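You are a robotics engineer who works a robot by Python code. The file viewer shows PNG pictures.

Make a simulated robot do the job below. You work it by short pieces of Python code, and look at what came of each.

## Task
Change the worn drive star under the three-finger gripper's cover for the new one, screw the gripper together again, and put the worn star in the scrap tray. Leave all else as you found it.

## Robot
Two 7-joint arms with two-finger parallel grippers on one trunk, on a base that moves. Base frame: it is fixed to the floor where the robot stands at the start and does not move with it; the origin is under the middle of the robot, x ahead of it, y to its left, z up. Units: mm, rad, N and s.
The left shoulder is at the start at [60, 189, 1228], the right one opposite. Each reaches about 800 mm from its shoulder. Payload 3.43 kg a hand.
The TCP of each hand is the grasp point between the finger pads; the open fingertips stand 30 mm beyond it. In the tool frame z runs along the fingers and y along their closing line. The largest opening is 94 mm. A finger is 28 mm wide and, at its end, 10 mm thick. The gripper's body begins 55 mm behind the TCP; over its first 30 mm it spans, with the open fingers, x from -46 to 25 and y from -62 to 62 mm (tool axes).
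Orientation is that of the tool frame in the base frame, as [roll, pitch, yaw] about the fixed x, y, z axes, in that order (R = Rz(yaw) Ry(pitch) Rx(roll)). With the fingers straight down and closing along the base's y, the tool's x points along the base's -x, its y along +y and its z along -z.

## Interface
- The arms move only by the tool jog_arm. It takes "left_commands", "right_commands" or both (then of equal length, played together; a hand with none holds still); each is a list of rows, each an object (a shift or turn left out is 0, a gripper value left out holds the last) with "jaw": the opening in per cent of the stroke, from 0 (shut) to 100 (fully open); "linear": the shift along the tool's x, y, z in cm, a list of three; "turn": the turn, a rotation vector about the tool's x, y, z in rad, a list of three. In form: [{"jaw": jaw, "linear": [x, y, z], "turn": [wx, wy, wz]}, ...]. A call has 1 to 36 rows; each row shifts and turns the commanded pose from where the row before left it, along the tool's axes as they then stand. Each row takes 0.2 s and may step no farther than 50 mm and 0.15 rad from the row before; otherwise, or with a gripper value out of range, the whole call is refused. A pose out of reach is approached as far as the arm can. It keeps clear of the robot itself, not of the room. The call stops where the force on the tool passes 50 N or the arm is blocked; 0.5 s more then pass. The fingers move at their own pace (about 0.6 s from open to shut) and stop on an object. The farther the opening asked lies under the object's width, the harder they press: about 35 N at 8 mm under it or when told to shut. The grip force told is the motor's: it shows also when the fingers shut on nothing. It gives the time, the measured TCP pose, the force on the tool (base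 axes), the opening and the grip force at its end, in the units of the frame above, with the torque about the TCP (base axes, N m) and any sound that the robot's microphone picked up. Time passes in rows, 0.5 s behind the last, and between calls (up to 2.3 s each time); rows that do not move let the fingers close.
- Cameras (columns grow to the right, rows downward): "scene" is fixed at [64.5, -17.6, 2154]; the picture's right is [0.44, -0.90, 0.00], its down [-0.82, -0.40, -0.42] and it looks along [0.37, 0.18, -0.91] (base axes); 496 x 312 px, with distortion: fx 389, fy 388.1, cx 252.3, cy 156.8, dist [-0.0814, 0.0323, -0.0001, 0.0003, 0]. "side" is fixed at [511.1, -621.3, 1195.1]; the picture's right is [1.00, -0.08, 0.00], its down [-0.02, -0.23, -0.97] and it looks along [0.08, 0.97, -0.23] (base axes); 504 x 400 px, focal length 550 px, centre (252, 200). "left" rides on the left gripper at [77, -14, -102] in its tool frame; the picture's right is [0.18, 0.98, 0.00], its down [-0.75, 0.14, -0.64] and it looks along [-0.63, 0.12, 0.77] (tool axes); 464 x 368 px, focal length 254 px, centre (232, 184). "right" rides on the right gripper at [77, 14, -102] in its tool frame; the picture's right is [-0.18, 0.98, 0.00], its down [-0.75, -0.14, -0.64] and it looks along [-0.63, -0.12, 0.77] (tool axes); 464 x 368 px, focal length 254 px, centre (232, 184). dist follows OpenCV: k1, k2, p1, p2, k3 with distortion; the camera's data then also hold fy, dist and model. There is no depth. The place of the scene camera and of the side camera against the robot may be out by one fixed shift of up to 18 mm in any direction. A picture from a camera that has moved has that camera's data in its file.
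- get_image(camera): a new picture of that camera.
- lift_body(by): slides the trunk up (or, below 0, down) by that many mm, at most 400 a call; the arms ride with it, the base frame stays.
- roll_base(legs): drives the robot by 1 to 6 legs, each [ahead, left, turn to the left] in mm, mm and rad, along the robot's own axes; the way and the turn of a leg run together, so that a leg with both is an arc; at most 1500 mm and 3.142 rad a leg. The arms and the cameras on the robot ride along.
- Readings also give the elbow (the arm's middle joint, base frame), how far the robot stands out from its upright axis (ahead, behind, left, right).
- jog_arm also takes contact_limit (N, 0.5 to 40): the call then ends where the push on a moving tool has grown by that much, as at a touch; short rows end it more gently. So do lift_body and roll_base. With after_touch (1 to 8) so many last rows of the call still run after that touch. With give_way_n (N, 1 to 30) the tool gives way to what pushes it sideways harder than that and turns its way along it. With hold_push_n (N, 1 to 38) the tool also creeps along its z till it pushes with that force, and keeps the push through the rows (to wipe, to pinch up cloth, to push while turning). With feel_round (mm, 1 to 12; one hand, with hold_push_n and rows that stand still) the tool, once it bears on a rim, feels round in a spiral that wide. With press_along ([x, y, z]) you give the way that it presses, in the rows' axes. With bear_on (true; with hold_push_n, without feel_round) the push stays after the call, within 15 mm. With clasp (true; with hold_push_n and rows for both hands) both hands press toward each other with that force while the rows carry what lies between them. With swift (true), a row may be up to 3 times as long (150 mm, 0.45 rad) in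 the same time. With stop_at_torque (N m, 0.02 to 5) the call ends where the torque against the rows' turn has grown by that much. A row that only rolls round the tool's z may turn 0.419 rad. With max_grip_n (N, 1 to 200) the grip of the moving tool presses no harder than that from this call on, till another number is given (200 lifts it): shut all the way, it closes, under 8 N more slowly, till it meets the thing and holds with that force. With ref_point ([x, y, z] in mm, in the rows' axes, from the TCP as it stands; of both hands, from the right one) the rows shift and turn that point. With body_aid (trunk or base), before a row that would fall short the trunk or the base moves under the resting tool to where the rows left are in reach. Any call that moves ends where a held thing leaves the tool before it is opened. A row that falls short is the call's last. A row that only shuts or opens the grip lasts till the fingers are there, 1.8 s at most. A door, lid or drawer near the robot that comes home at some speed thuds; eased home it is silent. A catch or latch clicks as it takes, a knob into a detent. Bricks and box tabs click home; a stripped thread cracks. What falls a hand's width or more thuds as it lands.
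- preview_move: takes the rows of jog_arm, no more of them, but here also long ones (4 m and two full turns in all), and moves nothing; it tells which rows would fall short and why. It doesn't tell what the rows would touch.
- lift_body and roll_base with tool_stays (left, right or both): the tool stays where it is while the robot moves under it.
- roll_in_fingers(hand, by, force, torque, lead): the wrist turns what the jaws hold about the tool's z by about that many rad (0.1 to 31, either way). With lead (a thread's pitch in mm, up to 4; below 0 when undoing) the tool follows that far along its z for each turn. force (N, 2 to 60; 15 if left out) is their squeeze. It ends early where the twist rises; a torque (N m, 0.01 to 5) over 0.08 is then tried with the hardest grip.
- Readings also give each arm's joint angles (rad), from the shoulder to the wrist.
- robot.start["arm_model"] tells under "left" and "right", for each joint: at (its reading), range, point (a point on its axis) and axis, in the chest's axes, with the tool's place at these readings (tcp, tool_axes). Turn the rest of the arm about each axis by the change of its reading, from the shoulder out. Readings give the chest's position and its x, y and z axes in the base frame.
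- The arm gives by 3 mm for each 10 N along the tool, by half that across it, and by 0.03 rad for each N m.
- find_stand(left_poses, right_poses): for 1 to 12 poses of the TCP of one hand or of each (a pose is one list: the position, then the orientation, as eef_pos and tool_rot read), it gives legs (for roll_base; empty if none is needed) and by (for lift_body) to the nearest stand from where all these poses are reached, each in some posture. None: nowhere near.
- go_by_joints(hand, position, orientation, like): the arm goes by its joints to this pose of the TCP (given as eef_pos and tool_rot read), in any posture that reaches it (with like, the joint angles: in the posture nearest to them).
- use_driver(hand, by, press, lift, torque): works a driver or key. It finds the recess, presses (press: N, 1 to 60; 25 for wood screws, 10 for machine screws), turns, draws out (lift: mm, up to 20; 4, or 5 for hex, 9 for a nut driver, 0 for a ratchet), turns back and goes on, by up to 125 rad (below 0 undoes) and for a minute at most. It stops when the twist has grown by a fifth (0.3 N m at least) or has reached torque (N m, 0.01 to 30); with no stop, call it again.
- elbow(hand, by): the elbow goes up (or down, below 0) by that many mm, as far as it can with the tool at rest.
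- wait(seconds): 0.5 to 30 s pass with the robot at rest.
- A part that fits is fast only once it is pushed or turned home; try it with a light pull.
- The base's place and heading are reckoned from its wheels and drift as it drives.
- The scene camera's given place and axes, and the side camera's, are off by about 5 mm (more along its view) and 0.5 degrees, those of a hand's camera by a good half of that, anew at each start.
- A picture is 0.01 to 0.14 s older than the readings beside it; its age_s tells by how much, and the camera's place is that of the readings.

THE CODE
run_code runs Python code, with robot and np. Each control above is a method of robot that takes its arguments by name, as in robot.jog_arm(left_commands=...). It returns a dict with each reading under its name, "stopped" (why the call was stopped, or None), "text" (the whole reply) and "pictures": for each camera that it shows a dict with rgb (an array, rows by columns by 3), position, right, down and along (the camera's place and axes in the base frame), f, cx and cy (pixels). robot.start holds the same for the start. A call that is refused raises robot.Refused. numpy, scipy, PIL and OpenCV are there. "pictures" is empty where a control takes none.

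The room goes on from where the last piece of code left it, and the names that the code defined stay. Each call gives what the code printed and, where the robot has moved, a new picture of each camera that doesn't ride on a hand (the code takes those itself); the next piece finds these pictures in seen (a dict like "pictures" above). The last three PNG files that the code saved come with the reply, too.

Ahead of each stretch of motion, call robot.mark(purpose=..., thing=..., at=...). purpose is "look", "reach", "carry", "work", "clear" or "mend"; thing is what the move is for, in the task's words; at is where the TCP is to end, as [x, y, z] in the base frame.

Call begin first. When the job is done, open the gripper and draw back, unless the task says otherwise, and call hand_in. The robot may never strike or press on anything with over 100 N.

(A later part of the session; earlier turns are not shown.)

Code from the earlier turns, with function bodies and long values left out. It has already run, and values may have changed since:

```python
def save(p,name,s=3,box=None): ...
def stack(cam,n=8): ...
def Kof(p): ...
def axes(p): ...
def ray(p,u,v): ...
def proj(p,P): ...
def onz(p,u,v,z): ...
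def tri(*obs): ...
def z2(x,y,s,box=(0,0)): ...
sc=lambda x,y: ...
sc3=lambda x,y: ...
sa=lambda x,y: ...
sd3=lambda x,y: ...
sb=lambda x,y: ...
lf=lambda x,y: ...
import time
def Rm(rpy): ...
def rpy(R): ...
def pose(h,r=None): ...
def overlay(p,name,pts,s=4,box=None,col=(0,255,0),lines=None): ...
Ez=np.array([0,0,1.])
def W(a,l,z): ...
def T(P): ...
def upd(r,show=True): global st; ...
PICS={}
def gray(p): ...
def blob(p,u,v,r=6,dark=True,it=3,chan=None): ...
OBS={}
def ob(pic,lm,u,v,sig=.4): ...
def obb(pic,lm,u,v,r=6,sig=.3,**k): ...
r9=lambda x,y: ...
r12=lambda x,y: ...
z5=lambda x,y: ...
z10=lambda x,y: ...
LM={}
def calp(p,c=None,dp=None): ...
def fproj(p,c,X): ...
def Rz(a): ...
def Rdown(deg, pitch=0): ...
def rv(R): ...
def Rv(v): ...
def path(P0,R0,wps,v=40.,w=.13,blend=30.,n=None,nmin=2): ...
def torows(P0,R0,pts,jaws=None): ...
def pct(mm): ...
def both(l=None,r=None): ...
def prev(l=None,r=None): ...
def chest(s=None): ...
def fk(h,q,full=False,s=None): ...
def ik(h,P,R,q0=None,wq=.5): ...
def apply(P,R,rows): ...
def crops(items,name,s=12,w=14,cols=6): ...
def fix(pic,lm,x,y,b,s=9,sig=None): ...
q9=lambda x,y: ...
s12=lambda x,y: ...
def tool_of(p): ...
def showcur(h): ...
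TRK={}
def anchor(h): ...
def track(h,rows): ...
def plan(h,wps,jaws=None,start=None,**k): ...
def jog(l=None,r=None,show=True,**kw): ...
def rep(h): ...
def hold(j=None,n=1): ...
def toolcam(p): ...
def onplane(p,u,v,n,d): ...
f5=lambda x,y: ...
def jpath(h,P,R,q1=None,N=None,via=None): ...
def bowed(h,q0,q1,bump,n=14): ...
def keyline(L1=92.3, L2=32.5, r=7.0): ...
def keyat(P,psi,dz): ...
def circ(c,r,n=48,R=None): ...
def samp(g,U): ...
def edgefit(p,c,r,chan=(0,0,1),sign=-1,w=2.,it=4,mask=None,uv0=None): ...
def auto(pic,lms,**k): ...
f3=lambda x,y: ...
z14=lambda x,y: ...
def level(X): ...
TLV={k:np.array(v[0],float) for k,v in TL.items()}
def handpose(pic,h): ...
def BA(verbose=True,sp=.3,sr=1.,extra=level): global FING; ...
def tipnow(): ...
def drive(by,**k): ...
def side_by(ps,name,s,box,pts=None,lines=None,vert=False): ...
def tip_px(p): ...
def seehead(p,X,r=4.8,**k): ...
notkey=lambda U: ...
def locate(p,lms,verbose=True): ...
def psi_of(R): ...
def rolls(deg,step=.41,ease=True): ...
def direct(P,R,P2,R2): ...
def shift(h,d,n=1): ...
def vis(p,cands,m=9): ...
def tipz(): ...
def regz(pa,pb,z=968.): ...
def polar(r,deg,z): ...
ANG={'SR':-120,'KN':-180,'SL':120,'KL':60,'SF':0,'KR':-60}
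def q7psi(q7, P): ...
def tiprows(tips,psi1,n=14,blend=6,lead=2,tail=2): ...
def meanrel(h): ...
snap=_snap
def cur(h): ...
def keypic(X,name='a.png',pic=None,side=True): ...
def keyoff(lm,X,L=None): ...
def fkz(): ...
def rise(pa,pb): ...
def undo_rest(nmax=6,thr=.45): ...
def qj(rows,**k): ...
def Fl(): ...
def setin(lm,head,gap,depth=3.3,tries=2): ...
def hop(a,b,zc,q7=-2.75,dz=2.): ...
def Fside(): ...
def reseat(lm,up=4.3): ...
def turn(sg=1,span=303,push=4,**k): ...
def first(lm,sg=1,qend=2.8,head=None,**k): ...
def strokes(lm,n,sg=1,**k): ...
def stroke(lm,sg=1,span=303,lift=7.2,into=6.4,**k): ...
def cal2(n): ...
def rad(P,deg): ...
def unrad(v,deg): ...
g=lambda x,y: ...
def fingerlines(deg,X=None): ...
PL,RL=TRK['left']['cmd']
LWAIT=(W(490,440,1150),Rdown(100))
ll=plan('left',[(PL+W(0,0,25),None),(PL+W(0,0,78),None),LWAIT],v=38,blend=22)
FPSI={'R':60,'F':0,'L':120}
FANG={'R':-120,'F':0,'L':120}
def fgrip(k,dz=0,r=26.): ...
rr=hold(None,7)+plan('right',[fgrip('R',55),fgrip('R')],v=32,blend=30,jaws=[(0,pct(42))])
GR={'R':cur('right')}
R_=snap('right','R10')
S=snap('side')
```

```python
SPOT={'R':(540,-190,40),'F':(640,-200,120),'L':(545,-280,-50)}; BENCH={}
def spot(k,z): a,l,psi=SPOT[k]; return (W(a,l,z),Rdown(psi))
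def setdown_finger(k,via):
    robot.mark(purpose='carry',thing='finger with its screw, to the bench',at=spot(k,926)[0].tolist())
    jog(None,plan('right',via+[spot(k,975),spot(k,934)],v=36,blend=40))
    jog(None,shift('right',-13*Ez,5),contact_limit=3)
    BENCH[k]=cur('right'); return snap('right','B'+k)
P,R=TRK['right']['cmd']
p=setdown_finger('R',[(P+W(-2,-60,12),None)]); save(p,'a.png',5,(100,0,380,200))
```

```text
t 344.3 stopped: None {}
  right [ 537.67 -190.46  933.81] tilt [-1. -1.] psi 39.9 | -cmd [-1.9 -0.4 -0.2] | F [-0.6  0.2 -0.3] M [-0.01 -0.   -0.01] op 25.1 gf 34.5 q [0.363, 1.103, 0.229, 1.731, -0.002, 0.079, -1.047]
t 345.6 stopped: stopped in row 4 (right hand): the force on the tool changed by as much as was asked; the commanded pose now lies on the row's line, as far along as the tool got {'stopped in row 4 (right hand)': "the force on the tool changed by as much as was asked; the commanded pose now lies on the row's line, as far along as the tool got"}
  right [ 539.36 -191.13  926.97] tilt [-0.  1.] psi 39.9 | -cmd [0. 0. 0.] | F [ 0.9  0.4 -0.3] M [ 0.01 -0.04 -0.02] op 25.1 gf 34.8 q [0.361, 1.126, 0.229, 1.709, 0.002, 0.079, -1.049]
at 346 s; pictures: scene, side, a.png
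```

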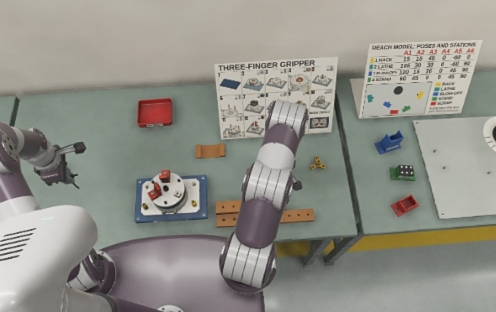

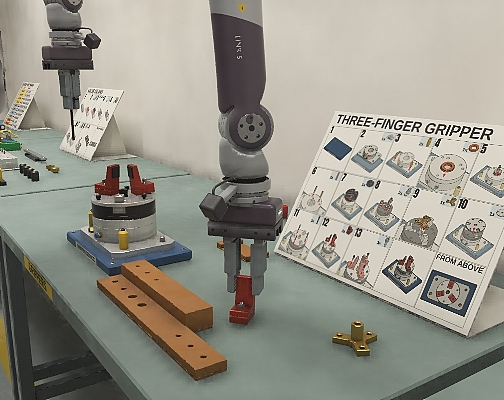

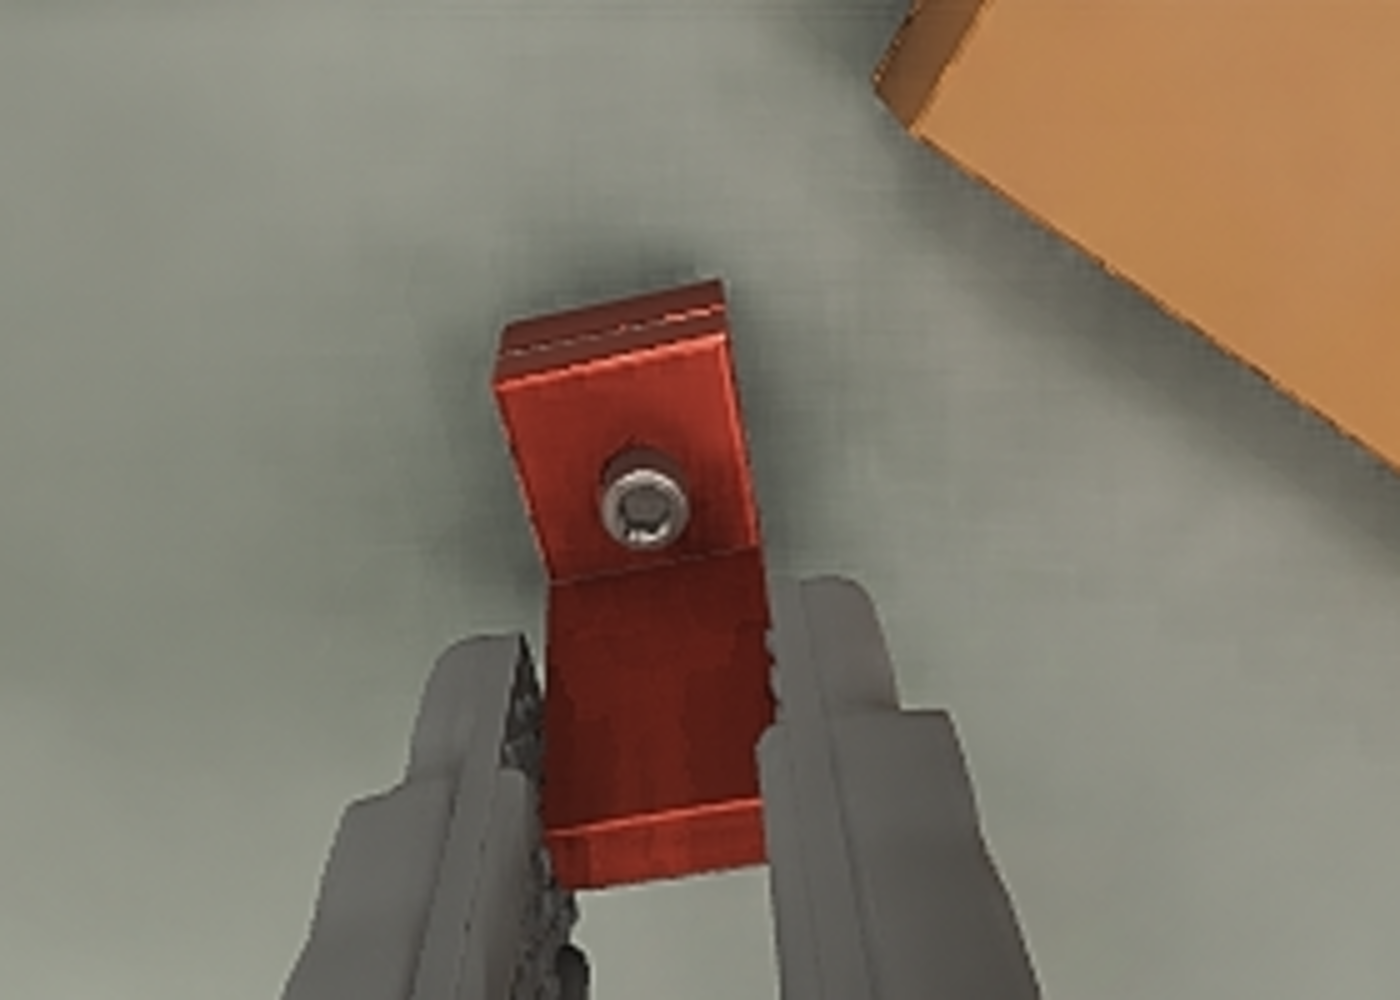

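```python
FPSI={'R':60,'F':179.9,'L':-60}
def to_finger(k,r=25.,mid=None):
    P,R=TRK['right']['cmd']; g=fgrip(k,0,r); up=fgrip(k,52,r)
    wps=[(P+45*Ez,None)]+(mid or [])+[up,g]
    robot.mark(purpose='reach',thing='finger of the gripper (%s)'%{'F':'far','L':'left','R':'near right'}[k],at=g[0].tolist())
    return hold(pct(40),1)+plan('right',wps,v=38,w=.14,blend=35)
rr=to_finger('F',23.5,[(W(540,20,1085),Rdown(125))]); prev(None,rr)
jog(None,rr)
R_=snap('right','R11'); S=snap('side')
overlay(calp(R_),'a.png',None,5,(100,0,380,200),lines=fingerlines(0)); save(S,'b.png',6,(70,120,290,340))
```

```text
0 23 every row is in reach
t 351.5 stopped: None {}
  right [ 528.44  184.23 1035.36] tilt [-0. -1.] psi -179.8 | -cmd [-1.  -0.6 -0.3] | F [-0.9 -0.5  0.8] M [-0.02 -0.01  0.02] op 40.3 gf 0.0 q [-0.637, 0.892, 0.166, 1.698, 0.002, 0.384, -2.499]
at 352 s; pictures: scene, side, a.png, b.png
```

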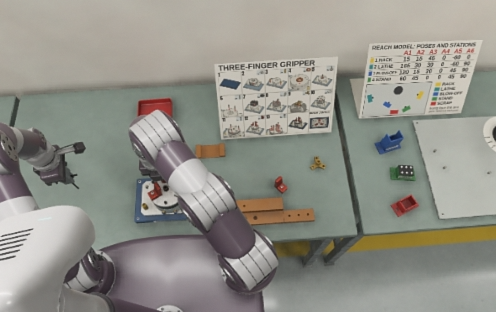

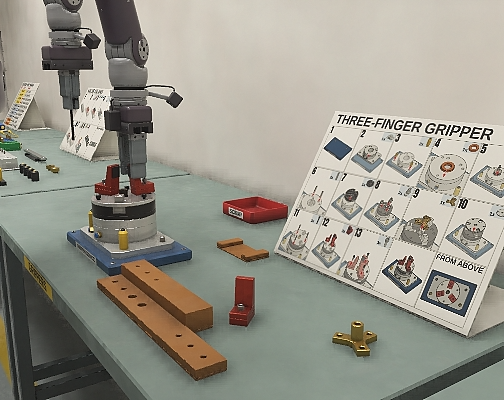

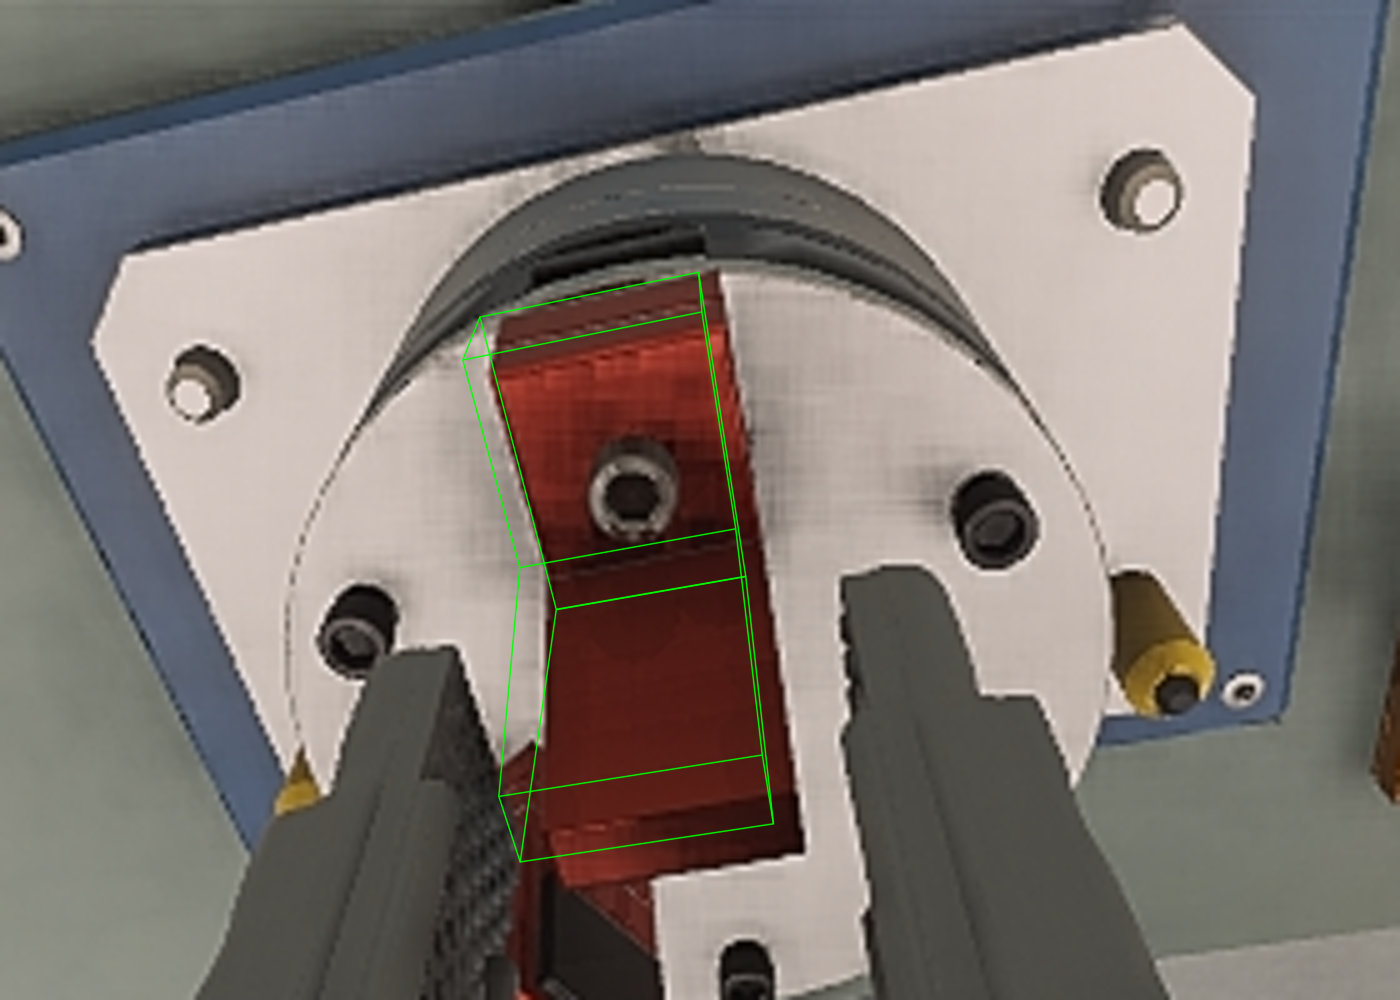

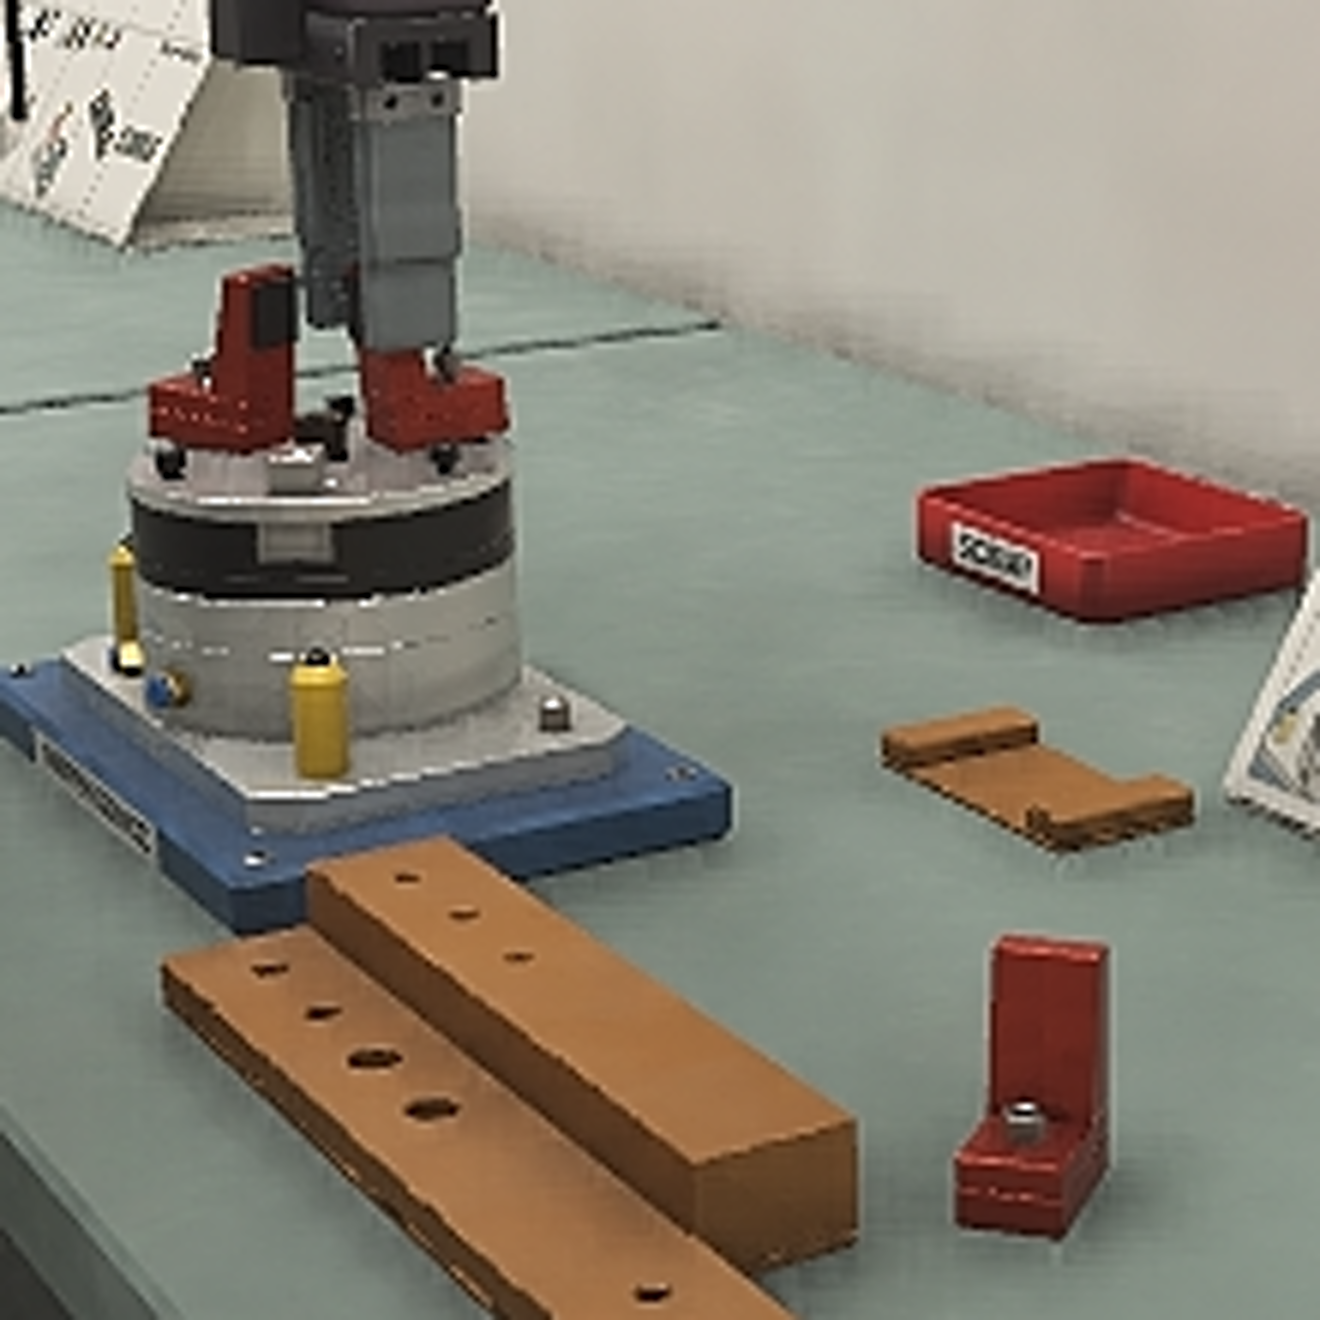

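```python
def lift_finger(k,dy=.06):
    jog(None,[{'linear':[0,dy,0],'jaw':20.}]+hold(0,1)); GR[k]=cur('right'); snap('right','G'+k)
    robot.mark(purpose='carry',thing='finger with its screw',at=(GR[k][0]+16*Ez).tolist())
    r=jog(None,shift('right',16*Ez,3),contact_limit=8); return not r['stopped']
if lift_finger('F'):
    P,R=TRK['right']['cmd']; snap('right','R12')
    p=setdown_finger('F',[(P+W(45,-45,14),Rdown(170))]); save(p,'a.png',5,(100,0,380,200))
```

```text
t 352.7 stopped: None {}
  right [ 529.91  184.31 1035.15] tilt [-6.  5.] psi -179.9 | -cmd [ 0.3  0.1 -0.4] | F [-2.7  1.4  0.2] M [ 0.06  0.16 -0.01] op 25.2 gf 34.4 q [-0.63, 0.894, 0.164, 1.696, 0.021, 0.389, -2.524]
t 353.9 stopped: None {}
  right [ 529.04  184.63 1051.53] tilt [-2.  2.] psi -179.9 | -cmd [-0.4  0.3  0. ] | F [-1.2 -0.  -0.9] M [ 0.01 -0.   -0.01] op 25.2 gf 34.3 q [-0.637, 0.852, 0.157, 1.717, 0.007, 0.414, -2.505]
t 358.0 stopped: None {}
  right [ 639.83 -200.67  936.91] tilt [ 2. -1.] psi 119.7 | -cmd [-0.1 -0.5  2.3] | F [-0.  -0.2 -0.8] M [-0.01  0.03  0.03] op 25.2 gf 34.6 q [0.307, 1.248, 0.161, 1.29, 0.002, 0.438, -2.389]
t 359.7 stopped: stopped in row 5 (right hand): the force on the tool changed by as much as was asked; the commanded pose now lies on the row's line, as far along as the tool got {'stopped in row 5 (right hand)': "the force on the tool changed by as much as was asked; the commanded pose now lies on the row's line, as far along as the tool got"}
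  right [ 639.84 -199.4   926.6 ] tilt [1. 0.] psi 119.8 | -cmd [0. 0. 0.] | F [-0.4  0.3 -0.2] M [ 0.05 -0.01 -0.01] op 25.2 gf 34.9 q [0.305, 1.281, 0.161, 1.264, 0.003, 0.435, -2.389]
at 360 s; pictures: scene, side, a.png
```

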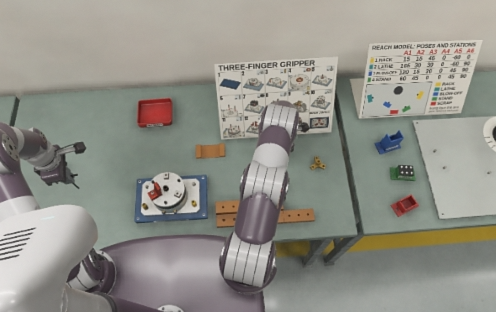

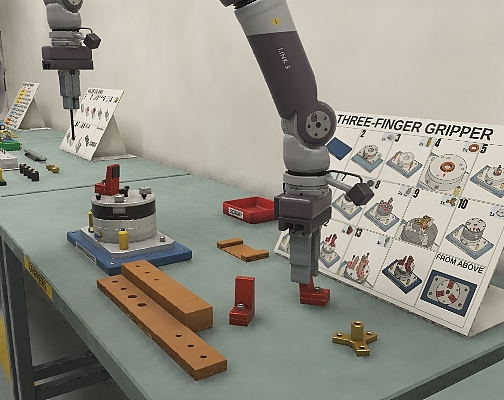

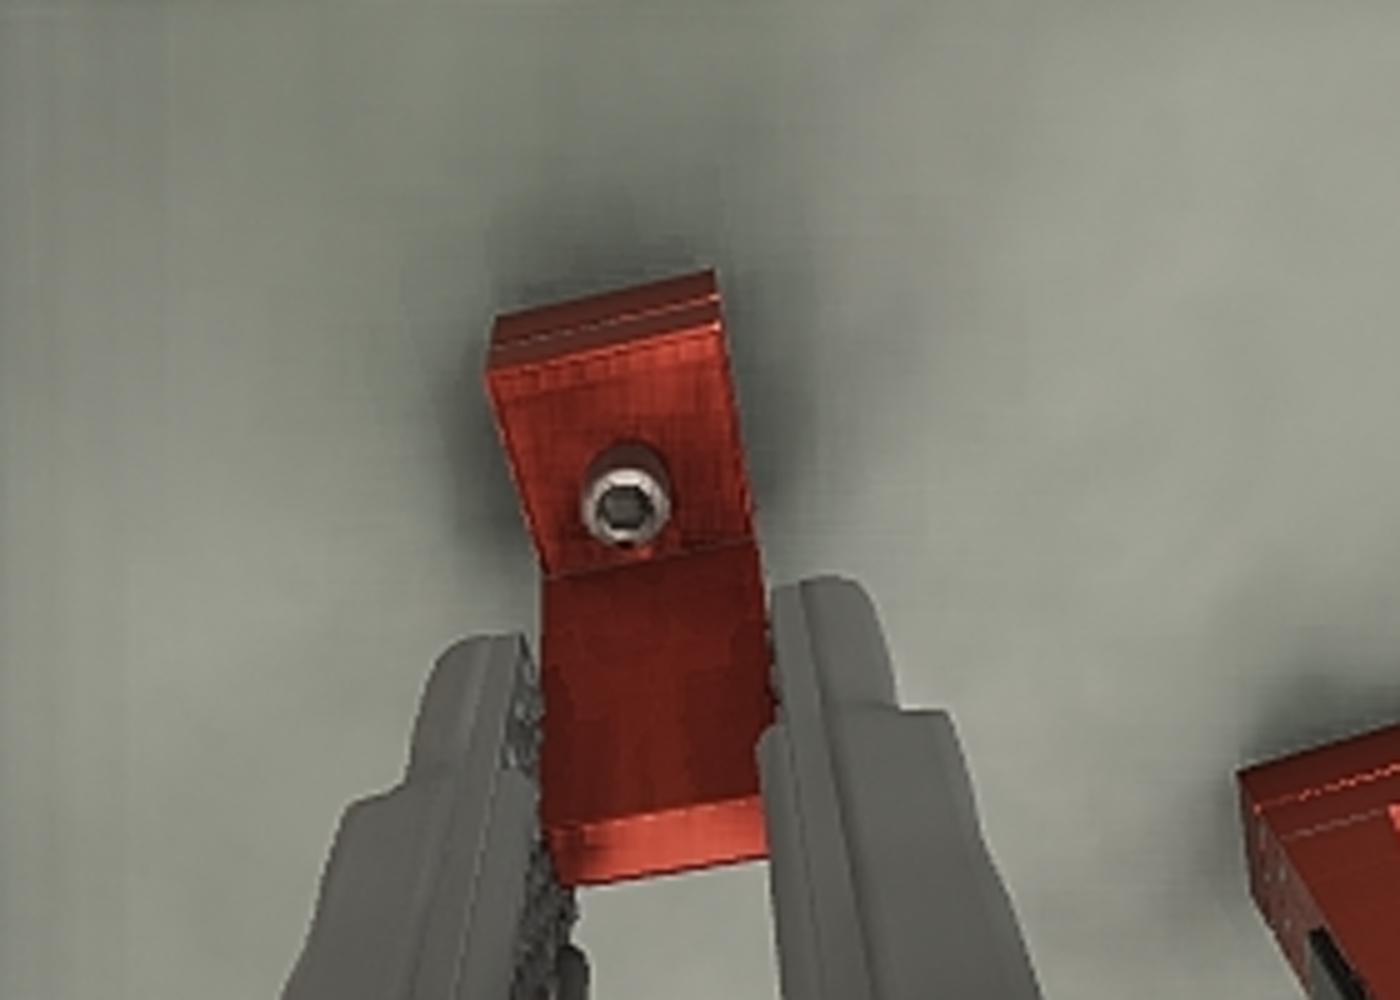

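```python
FPSI['L']=120; SPOT['L']=(545,-290,60)
rr=to_finger('L',26.,[(W(545,30,1085),Rdown(120))]); prev(None,rr)
jog(None,rr)
R_=snap('right','R13'); S=snap('side')
overlay(calp(R_),'a.png',None,4,(60,0,420,220),lines=fingerlines(120)); save(S,'b.png',6,(70,120,340,340))
```

```text
0 17 every row is in reach
t 364.4 stopped: None {}
  right [ 492.72  207.31 1035.16] tilt [-0. -1.] psi 119.7 | -cmd [-0.6 -0.3 -0.4] | F [0.9 0.1 0.8] M [ 0.01 -0.    0.  ] op 40.1 gf 0.1 q [-0.737, 0.806, 0.297, 1.679, 0.0, 0.358, -1.344]
at 364 s; pictures: scene, side, a.png, b.png
```

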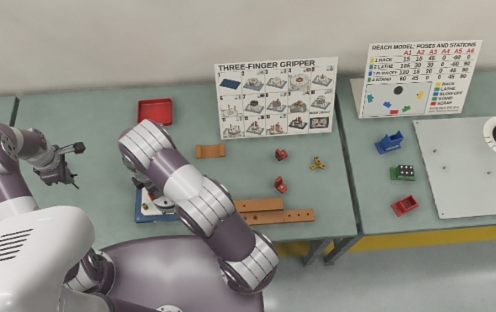

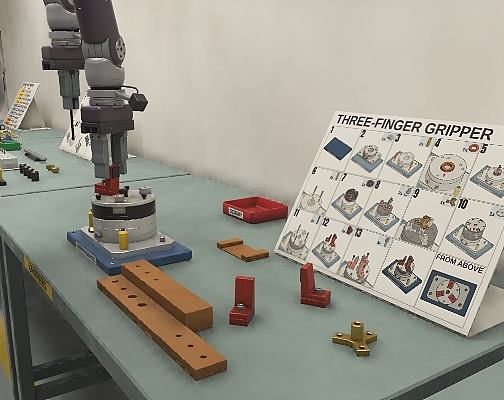

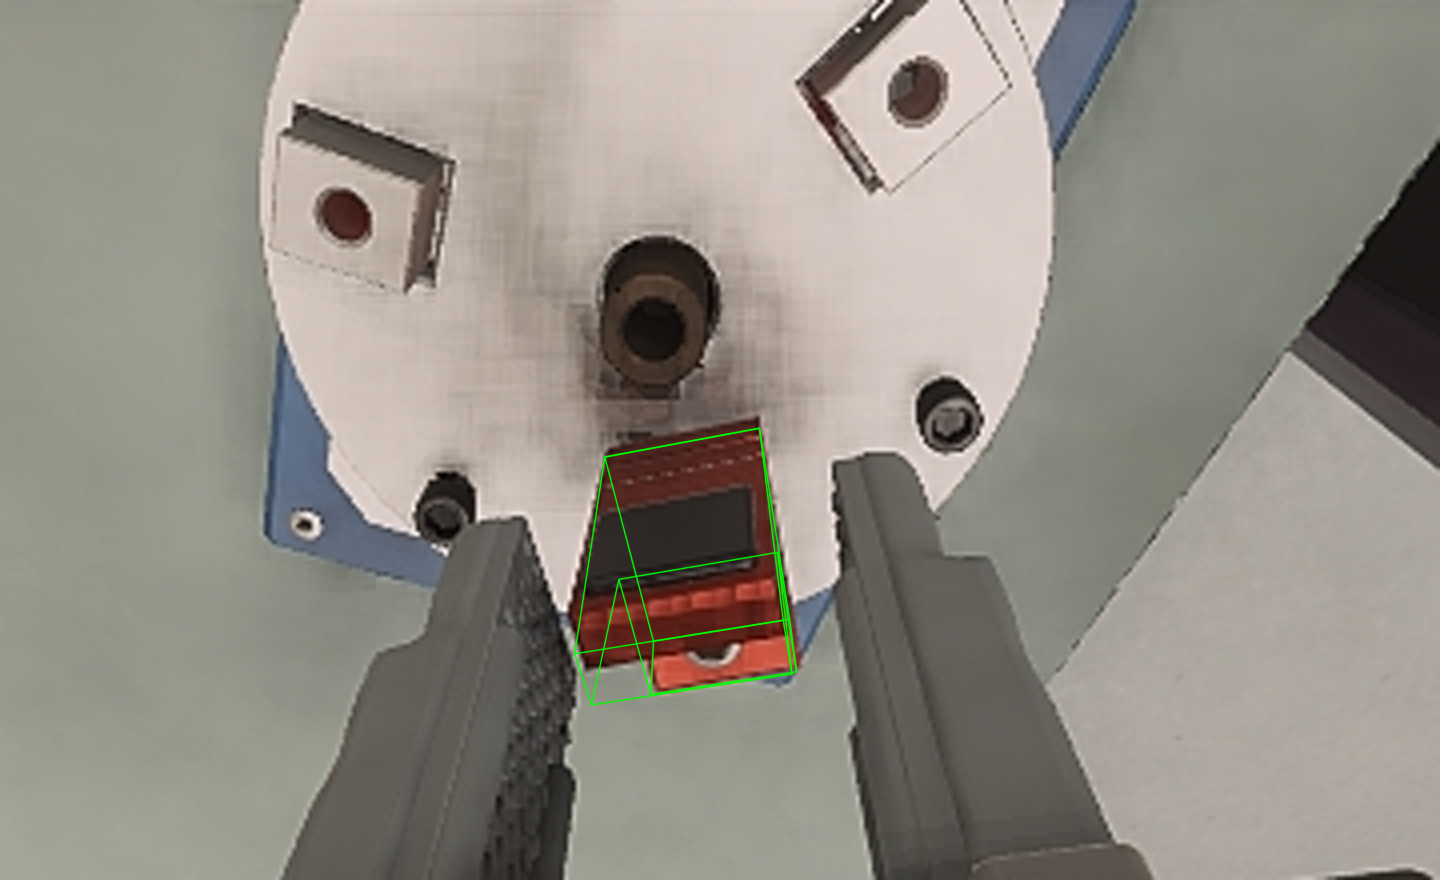

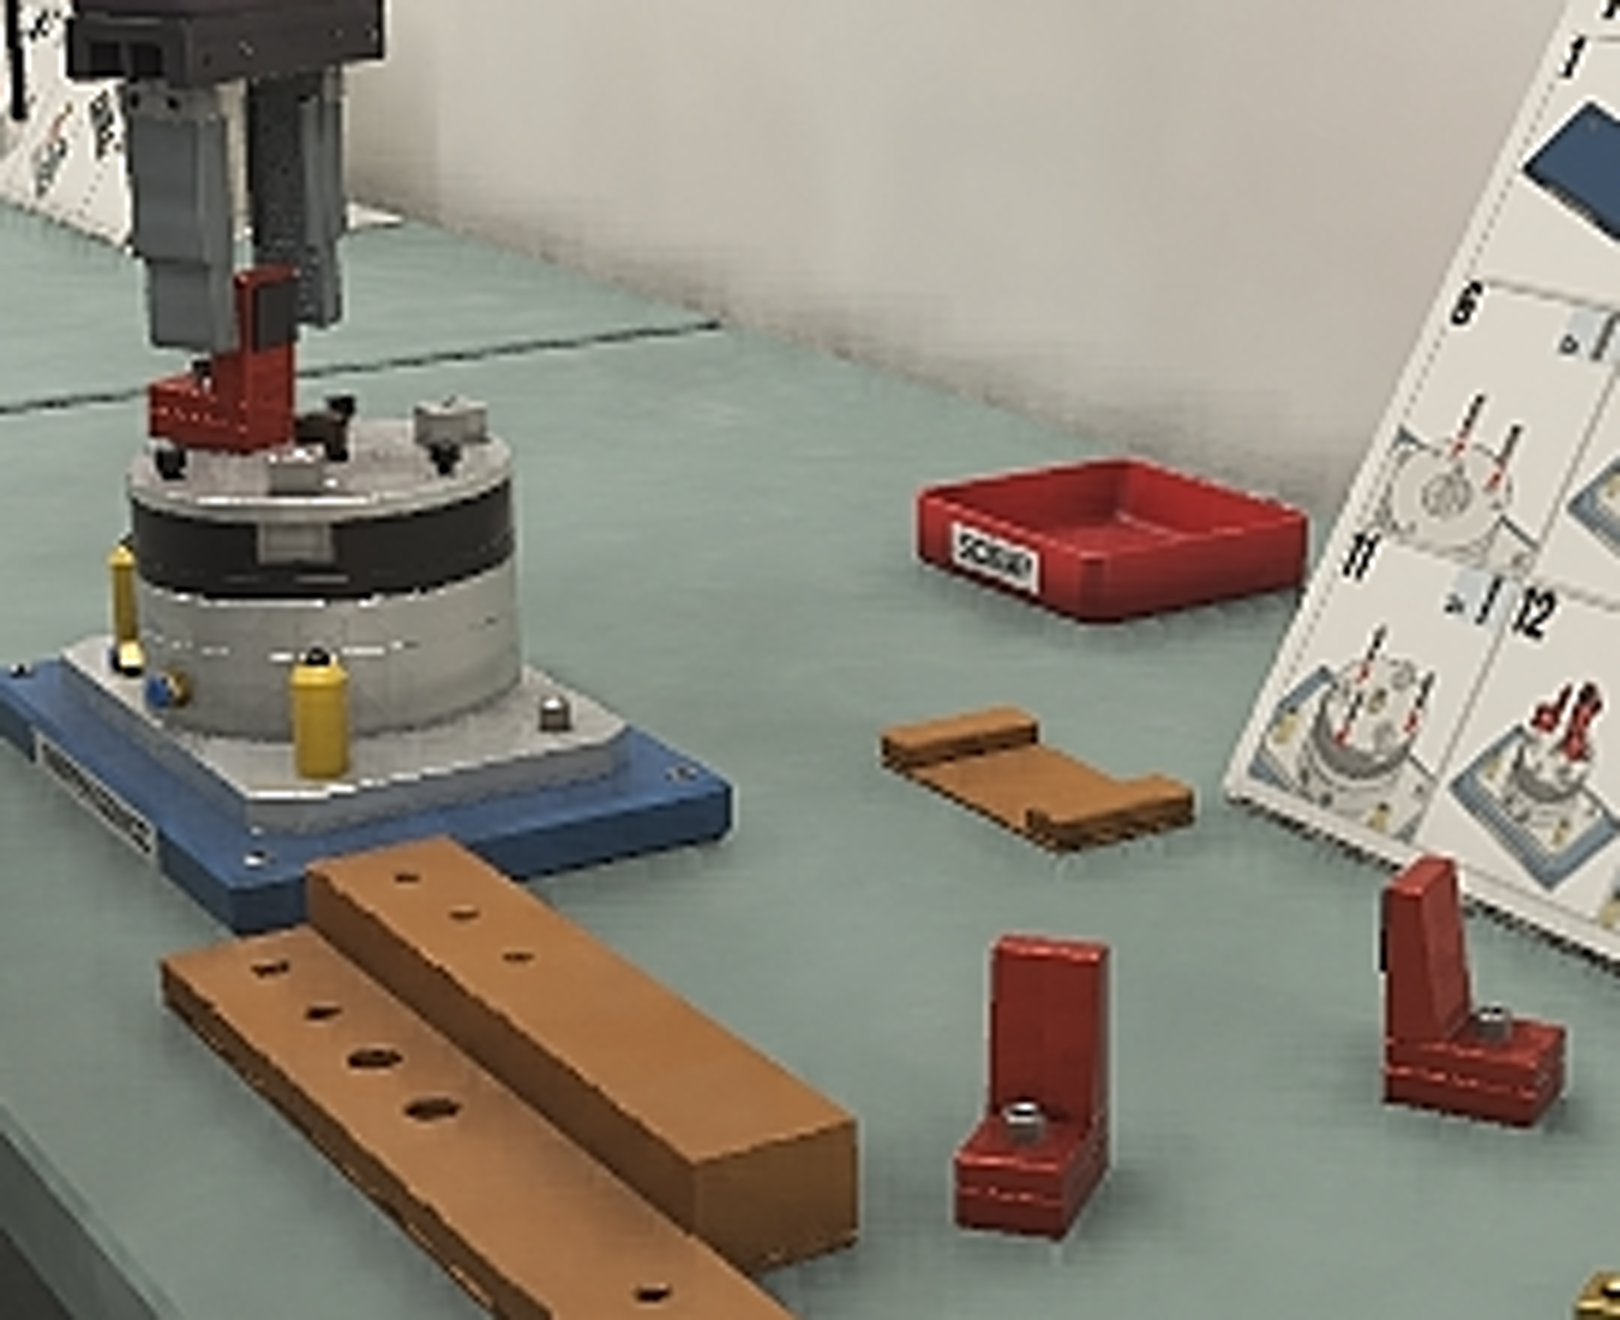

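```python
if lift_finger('L',.03):
    P,R=TRK['right']['cmd']; snap('right','R14')
    robot.mark(purpose='carry',thing='left finger with its screw, to the bench',at=spot('L',926)[0].tolist())
    jog(None,plan('right',[(P+W(0,-15,22),None),(W(520,0,1065),Rdown(95)),spot('L',1015),spot('L',933)],v=38,blend=35))
    jog(None,shift('right',-13*Ez,5),contact_limit=3)
    BENCH['L']=cur('right'); p=snap('right','BL'); save(p,'a.png',3)
save(PICS['R14'],'b.png',4,(60,0,420,220))
```

```text
t 365.3 stopped: None {}
  right [ 493.74  207.77 1036.06] tilt [ 3. -4.] psi 120.2 | -cmd [0.5 0.2 0.3] | F [ 2.6 -1.3  2.4] M [-0.04 -0.08  0.02] op 25.1 gf 34.7 q [-0.738, 0.808, 0.295, 1.677, -0.009, 0.361, -1.342]
t 366.4 stopped: None {}
  right [ 493.46  208.73 1050.15] tilt [ 0. -4.] psi 120.3 | -cmd [ 0.1  0.9 -1.2] | F [ 0.   0.9 -0.7] M [-0.02 -0.03  0.01] op 25.1 gf 35.1 q [-0.738, 0.775, 0.284, 1.691, -0.002, 0.393, -1.349]
t 371.2 stopped: None {}
  right [ 542.88 -289.81  931.75] tilt [-4.  2.] psi 59.9 | -cmd [-1.7  0.2 -1. ] | F [-0.1  0.2 -0.8] M [0. 0. 0.] op 25.1 gf 34.8 q [0.586, 1.103, 0.346, 1.417, -0.002, 0.279, -1.621]
t 372.5 stopped: stopped in row 4 (right hand): the force on the tool changed by as much as was asked; the commanded pose now lies on the row's line, as far along as the tool got {'stopped in row 4 (right hand)': "the force on the tool changed by as much as was asked; the commanded pose now lies on the row's line, as far along as the tool got"}
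  right [ 543.52 -288.94  926.97] tilt [-5.  2.] psi 60.0 | -cmd [0. 0. 0.] | F [-0.9 -0.4  0.2] M [0.01 0.03 0.02] op 25.1 gf 34.8 q [0.585, 1.121, 0.344, 1.401, -0.002, 0.281, -1.62]
at 372 s; pictures: scene, side, a.png, b.png
```

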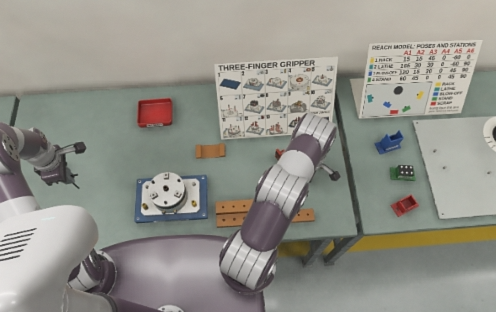

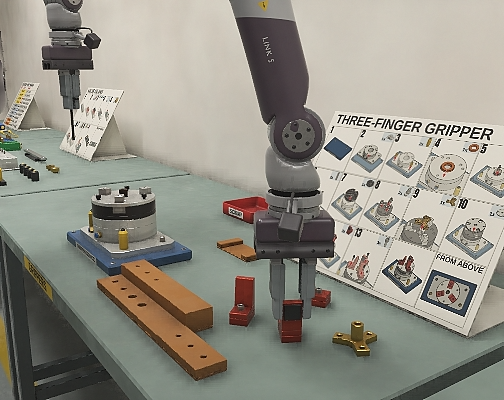

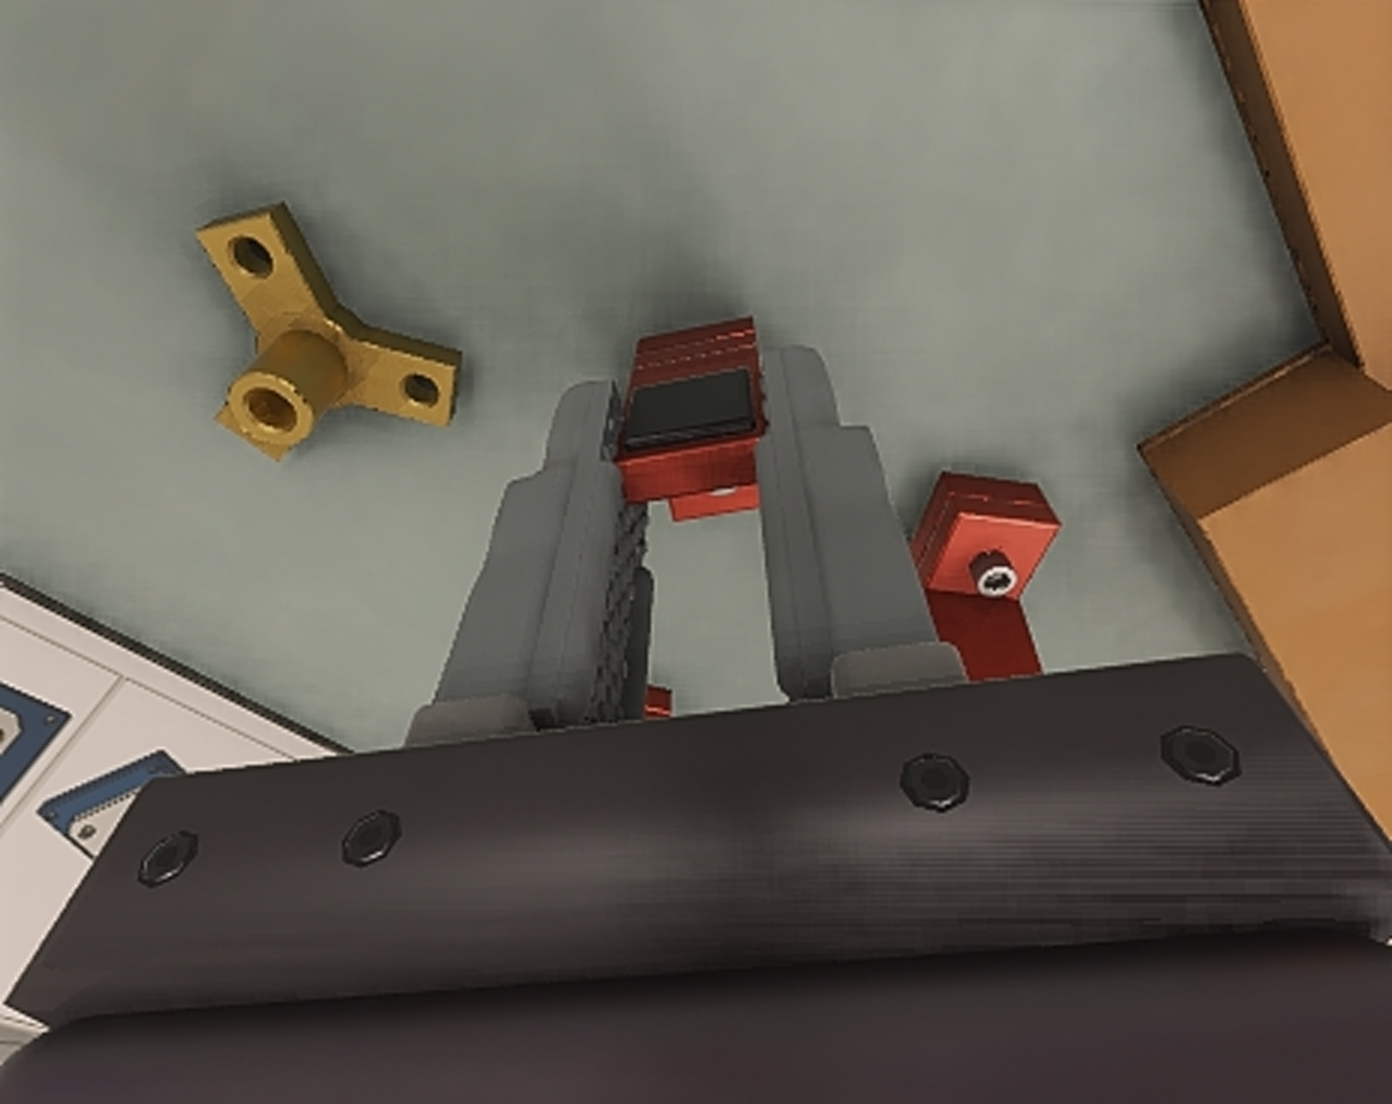

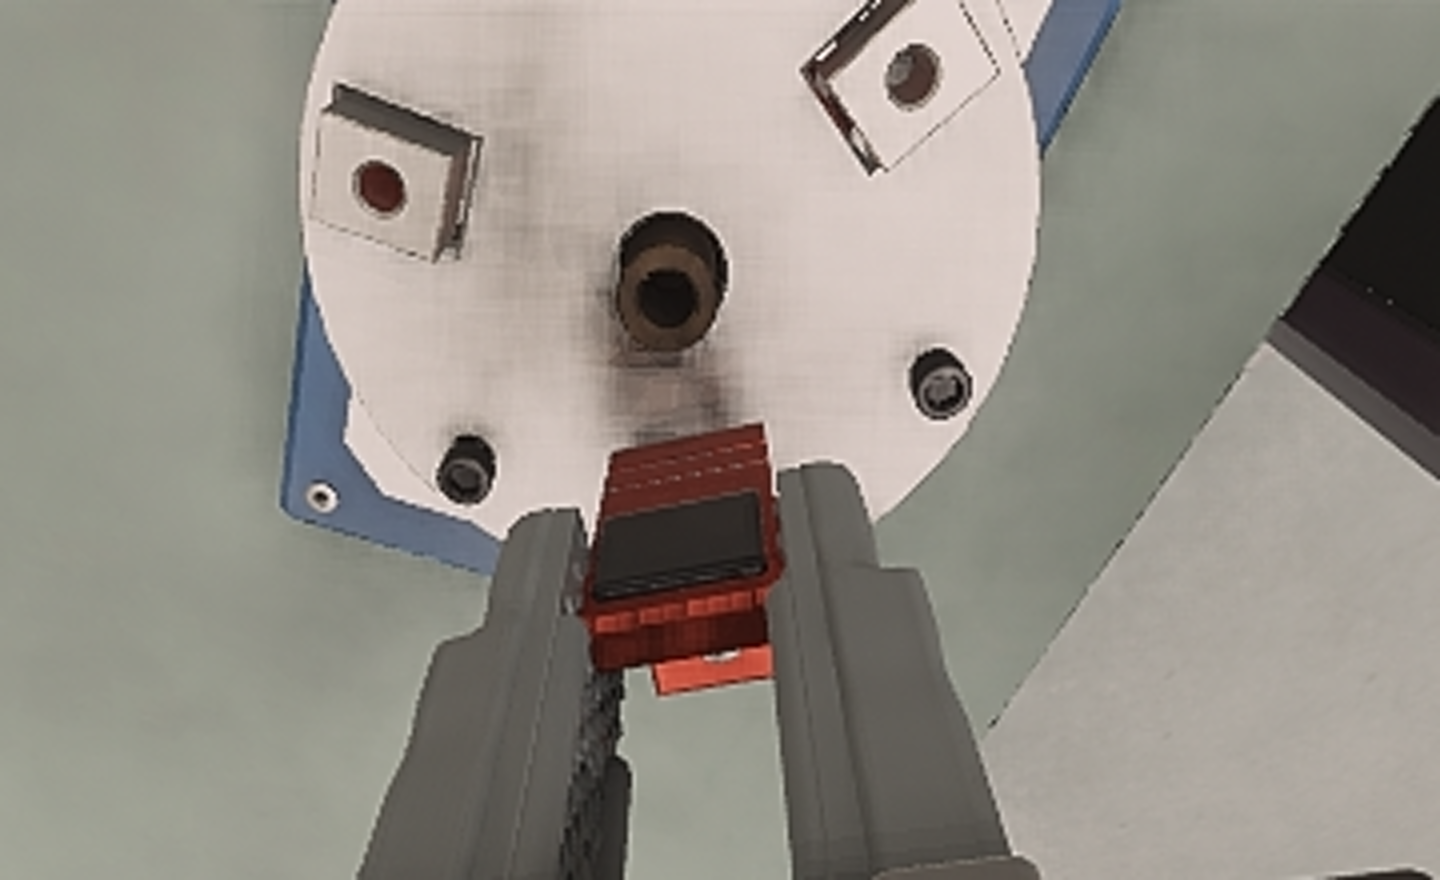

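```python
c5=lambda x,y:z2(x,y,5,(100,0)); c4=lambda x,y:z2(x,y,4,(60,0))
# flange pins (top), yellow knobs' black tops, tenon holes, hub top
ob('R8','nR',*c5(200,324),.5); ob('R10','nR',*c5(232,311),.5); ob('R11','nR',*c5(1155,203),.4); ob('R11','nL',*c5(189,400),.4); ob('R2','nR',87/3,272/3,.5); ob('L2','nL',706/3,184/3,.5); ob('L4','nL',1049/3,130/3,.6)
ob('R8','p4',*c5(1249,671),.3); ob('R10','p4',*c5(1213,641),.3); ob('R10','p2',*c5(41,253),.3); ob('R11','p1',*c5(1243,690),.3); ob('R13','p3',*c4(306,524),.3); ob('R14','p3',*c4(321,497),.3)
ob('R13','hF',*c4(344,215),.3); ob('R14','hF',*c4(379,186),.3); ob('R13','hR',*c4(917,91),.3); ob('R14','hR',*c4(912,76),.3)
ob('R13','hub',*c4(654,329),.3); ob('R14','hub',*c4(668,298),.3); ob('L4','hub',*z2(633,630,8,(200,0)),.5)
ob('BL','star',270/3,408/3,.3); OBS['C0','star']=(*OBS['C0','star'][:2],2.)
for pic,lm,xy in [('R8','KRu',c5(354,636)),('R10','KRu',c5(383,592)),('R11','KRu',c5(998,531)),('R8','KNu',c5(991,524)),('R10','KNu',c5(956,487)),('R13','KNu',c4(952,423)),('R14','KNu',c4(943,390)),('R11','KLu',c5(354,645)),('R13','KLu',c4(443,517)),('R14','KLu',c4(464,478))]: ob(pic,lm,*xy,.45)
LM['hF']=LM['SF']-16*Ez; LM['hR']=LM['SR']-16*Ez
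_lev=level
def level2(X):
    out=_lev(X)
    for h,s in(('hF','SF'),('hR','SR'),('KRu','KR'),('KNu','KN'),('KLu','KL')): out+=list((X[h]-X[s])[:2]/.4)
    out+=[(X['hF'][2]-X['hR'][2])/.15,(X['nR'][2]-X['nL'][2])/.15]+list((X['hub']-(X['KR']+X['KN']+X['KL'])/3)[:2]/.3)
    return out
t0=time.time(); BA(sp=.8,sr=2.,extra=level2); print(time.time()-t0)
```

```text
BL rms 0.02 {} [ 0.37  0.18  0.24  0.21 -0.47  0.03]
C0 rms 0.27 {} 
C1 rms 0.25 {} 
L2 rms 0.10 {} [-0.43  0.88  0.08  0.25 -0.56 -0.18]
L3 rms 0.01 {} [-0.09  0.02 -0.    0.03  0.18  0.12]
L4 rms 0.12 {} [-0.09 -0.18 -0.02  0.35  0.5   1.14]
L5 rms 0.10 {} [-0.11  0.55 -0.17  0.64 -0.65  0.71]
R1 rms 0.19 {} [-1.21 -0.77  0.12 -0.02  0.88 -0.28]
R10 rms 0.14 {} [-0.93 -0.29 -0.44 -0.39  1.3  -0.61]
R11 rms 0.21 {} [-2.12 -0.6   0.52  0.69  1.92  0.35]
R13 rms 0.13 {} [0.18 0.82 0.24 0.46 0.58 0.42]
R14 rms 0.10 {} [-0.58 -0.35 -0.2   0.04  0.49  0.37]
R2 rms 0.30 {} [-0.69  0.    0.25 -0.87  0.5   0.01]
R6 rms 0.11 {} [-0.18  0.07  0.07 -0.11  0.04 -0.47]
R8 rms 0.15 {} [-0.24  0.77  0.21  0.08  0.04  0.49]
S0 rms 0.30 {} 
S2 rms 0.20 {} 
  tip L1 (-1, -1) [ 0.33 -1.1 ]
  tip R1 (-1, -1) [0.54 1.03]
left [-1.43  0.68  1.09  0.83 -1.34  1.76] +- [0.27 0.38 0.68 1.79 1.63 1.62]
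right [ 0.06 -1.57  7.13  0.62  5.56  0.83] +- [0.23 0.39 0.56 1.9  1.45 1.37]
side [  6.87  -4.72 -11.89  -2.89   6.74  -4.18] +- [1.91 1.92 2.05 2.1  1.99 1.9 ]
scene [ 9.94 -7.41 -7.71 -6.67 -8.49  0.65] +- [8.07 7.86 3.02 5.9  5.93 2.28]
fing [13.86 47.71 30.  ] {'ktip': array([ -1.06,  -0.04, 101.09]), 'kend': array([31.06, -0.09,  9.13]), 'seamL': array([12.87, -0.01,  2.86]), 'seamL2': array([ 13.,   0., -40.]), 'seamR': array([13.39, -0.07,  1.25]), 'seamR2': array([ 12.2 ,   0.08, -44.14]), 'ktipR': array([27.44, -0.04, 24.35])}
KL [531.  227.5 970.8]; KLu [530.7 227.5 976.4]; KN [457.7 185.1 970.8]; KNu [457.3 185.2 975. ]; KR [531.  142.7 970.8]; KRu [530.7 142.8 975.8]; SF [551.  185.  993.4]; SL [484.3 223.6 993.4]; SR [484.3 146.5 993.4]; b1 [417.1 -66.5 873.4]; b2 [ 417.1 -102.5  873.4]; d1 [416.8   5.4 873.5]; d2 [417.  -30.7 873.4]; hF [551.3 184.7 979.4]; hR [484.2 146.5 979.4]; hub [506.6 185.1 980.3]; keyB [666.4  -2.1 874.8]; keyS [701.   -3.  874.8]; keyT [671.6  90.8 874.8]; nL [545.7 267.6 900.6]; nR [546.3 103.5 900.6]; p1 [438.7  72.3 880.6]; p2 [574.3  72.6 880.7]; p3 [574.2 298.  880.6]; p4 [438.  297.9 880.6]; s1 [ 417.2 -220.2  873.5]; s2 [ 417.6 -252.3  873.5]; s3 [ 417.4 -284.2  873.5]; star [ 607.7 -344.7  888.2]; t1 [456.9   5.3 891.4]; t2 [457.  -30.8 891.4]; t3 [457.  -66.5 891.4]
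5.621382474899292
at 372 s; pictures: none, as the robot has not moved
```

```python
TIP=TLV['ktip'].copy()
CEN=(sum(LM[k] for k in('SR','SF','SL','KR','KN','KL'))/6); TOP={k:LM[k]+(3*Ez if k[0]=='K' else 0) for k in ANG}; ZC=LM['KN'][2]-3
def lower(U): return U[:,1]>U[:,1].mean()-2.
def seeK(q,X,uv0=None):
    uv,dr=edgefit(q,X,4.9,(1,1,1),+1,w=3.5,it=6,mask=lower,uv0=uv0); return onz(q,*uv,X[2]),dr
def intool(p,X): P,R=p.get('tool') or tool_of(p); return R.T@(X-P)
P,R=TRK['right']['cmd']; KH_=TOP['KR']+4*Ez
g=(np.r_[KH_[:2],1002.5],Rdown(60))
robot.mark(purpose='reach',thing='cover screw (far right)',at=g[0].tolist())
rr=hold(pct(40),1)+plan('right',[(P+48*Ez,None),(W(535,20,1050),None),(g[0]+35*Ez,g[1]),g],v=36,blend=30,jaws=[(1.3,pct(24))])
jog(None,rr)
p=snap('right','R15'); q=calp(p); Y,dr=seeK(q,KH_); print(intool(p,Y),dr)
overlay(q,'a.png',None,6,(110,0,350,190),lines=[circ(Y,5),circ(np.r_[CEN[:2],ZC],60,90)]); save(snap('side'),'b.png',12,(85,150,175,225))
```

```text
t 377.2 stopped: None {}
  right [ 532.89  144.79 1002.74] tilt [ 7. -3.] psi 60.0 | -cmd [0.9 1.  0.1] | F [0.4 0.  0.1] M [-0.05 -0.02 -0.02] op 24.2 gf 0.1 q [-0.553, 0.843, 0.394, 1.604, -0.021, 0.295, -0.464]
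[ 3.    0.37 25.07] -0.19963386671422775
at 377 s; pictures: scene, side, a.png, b.png
```

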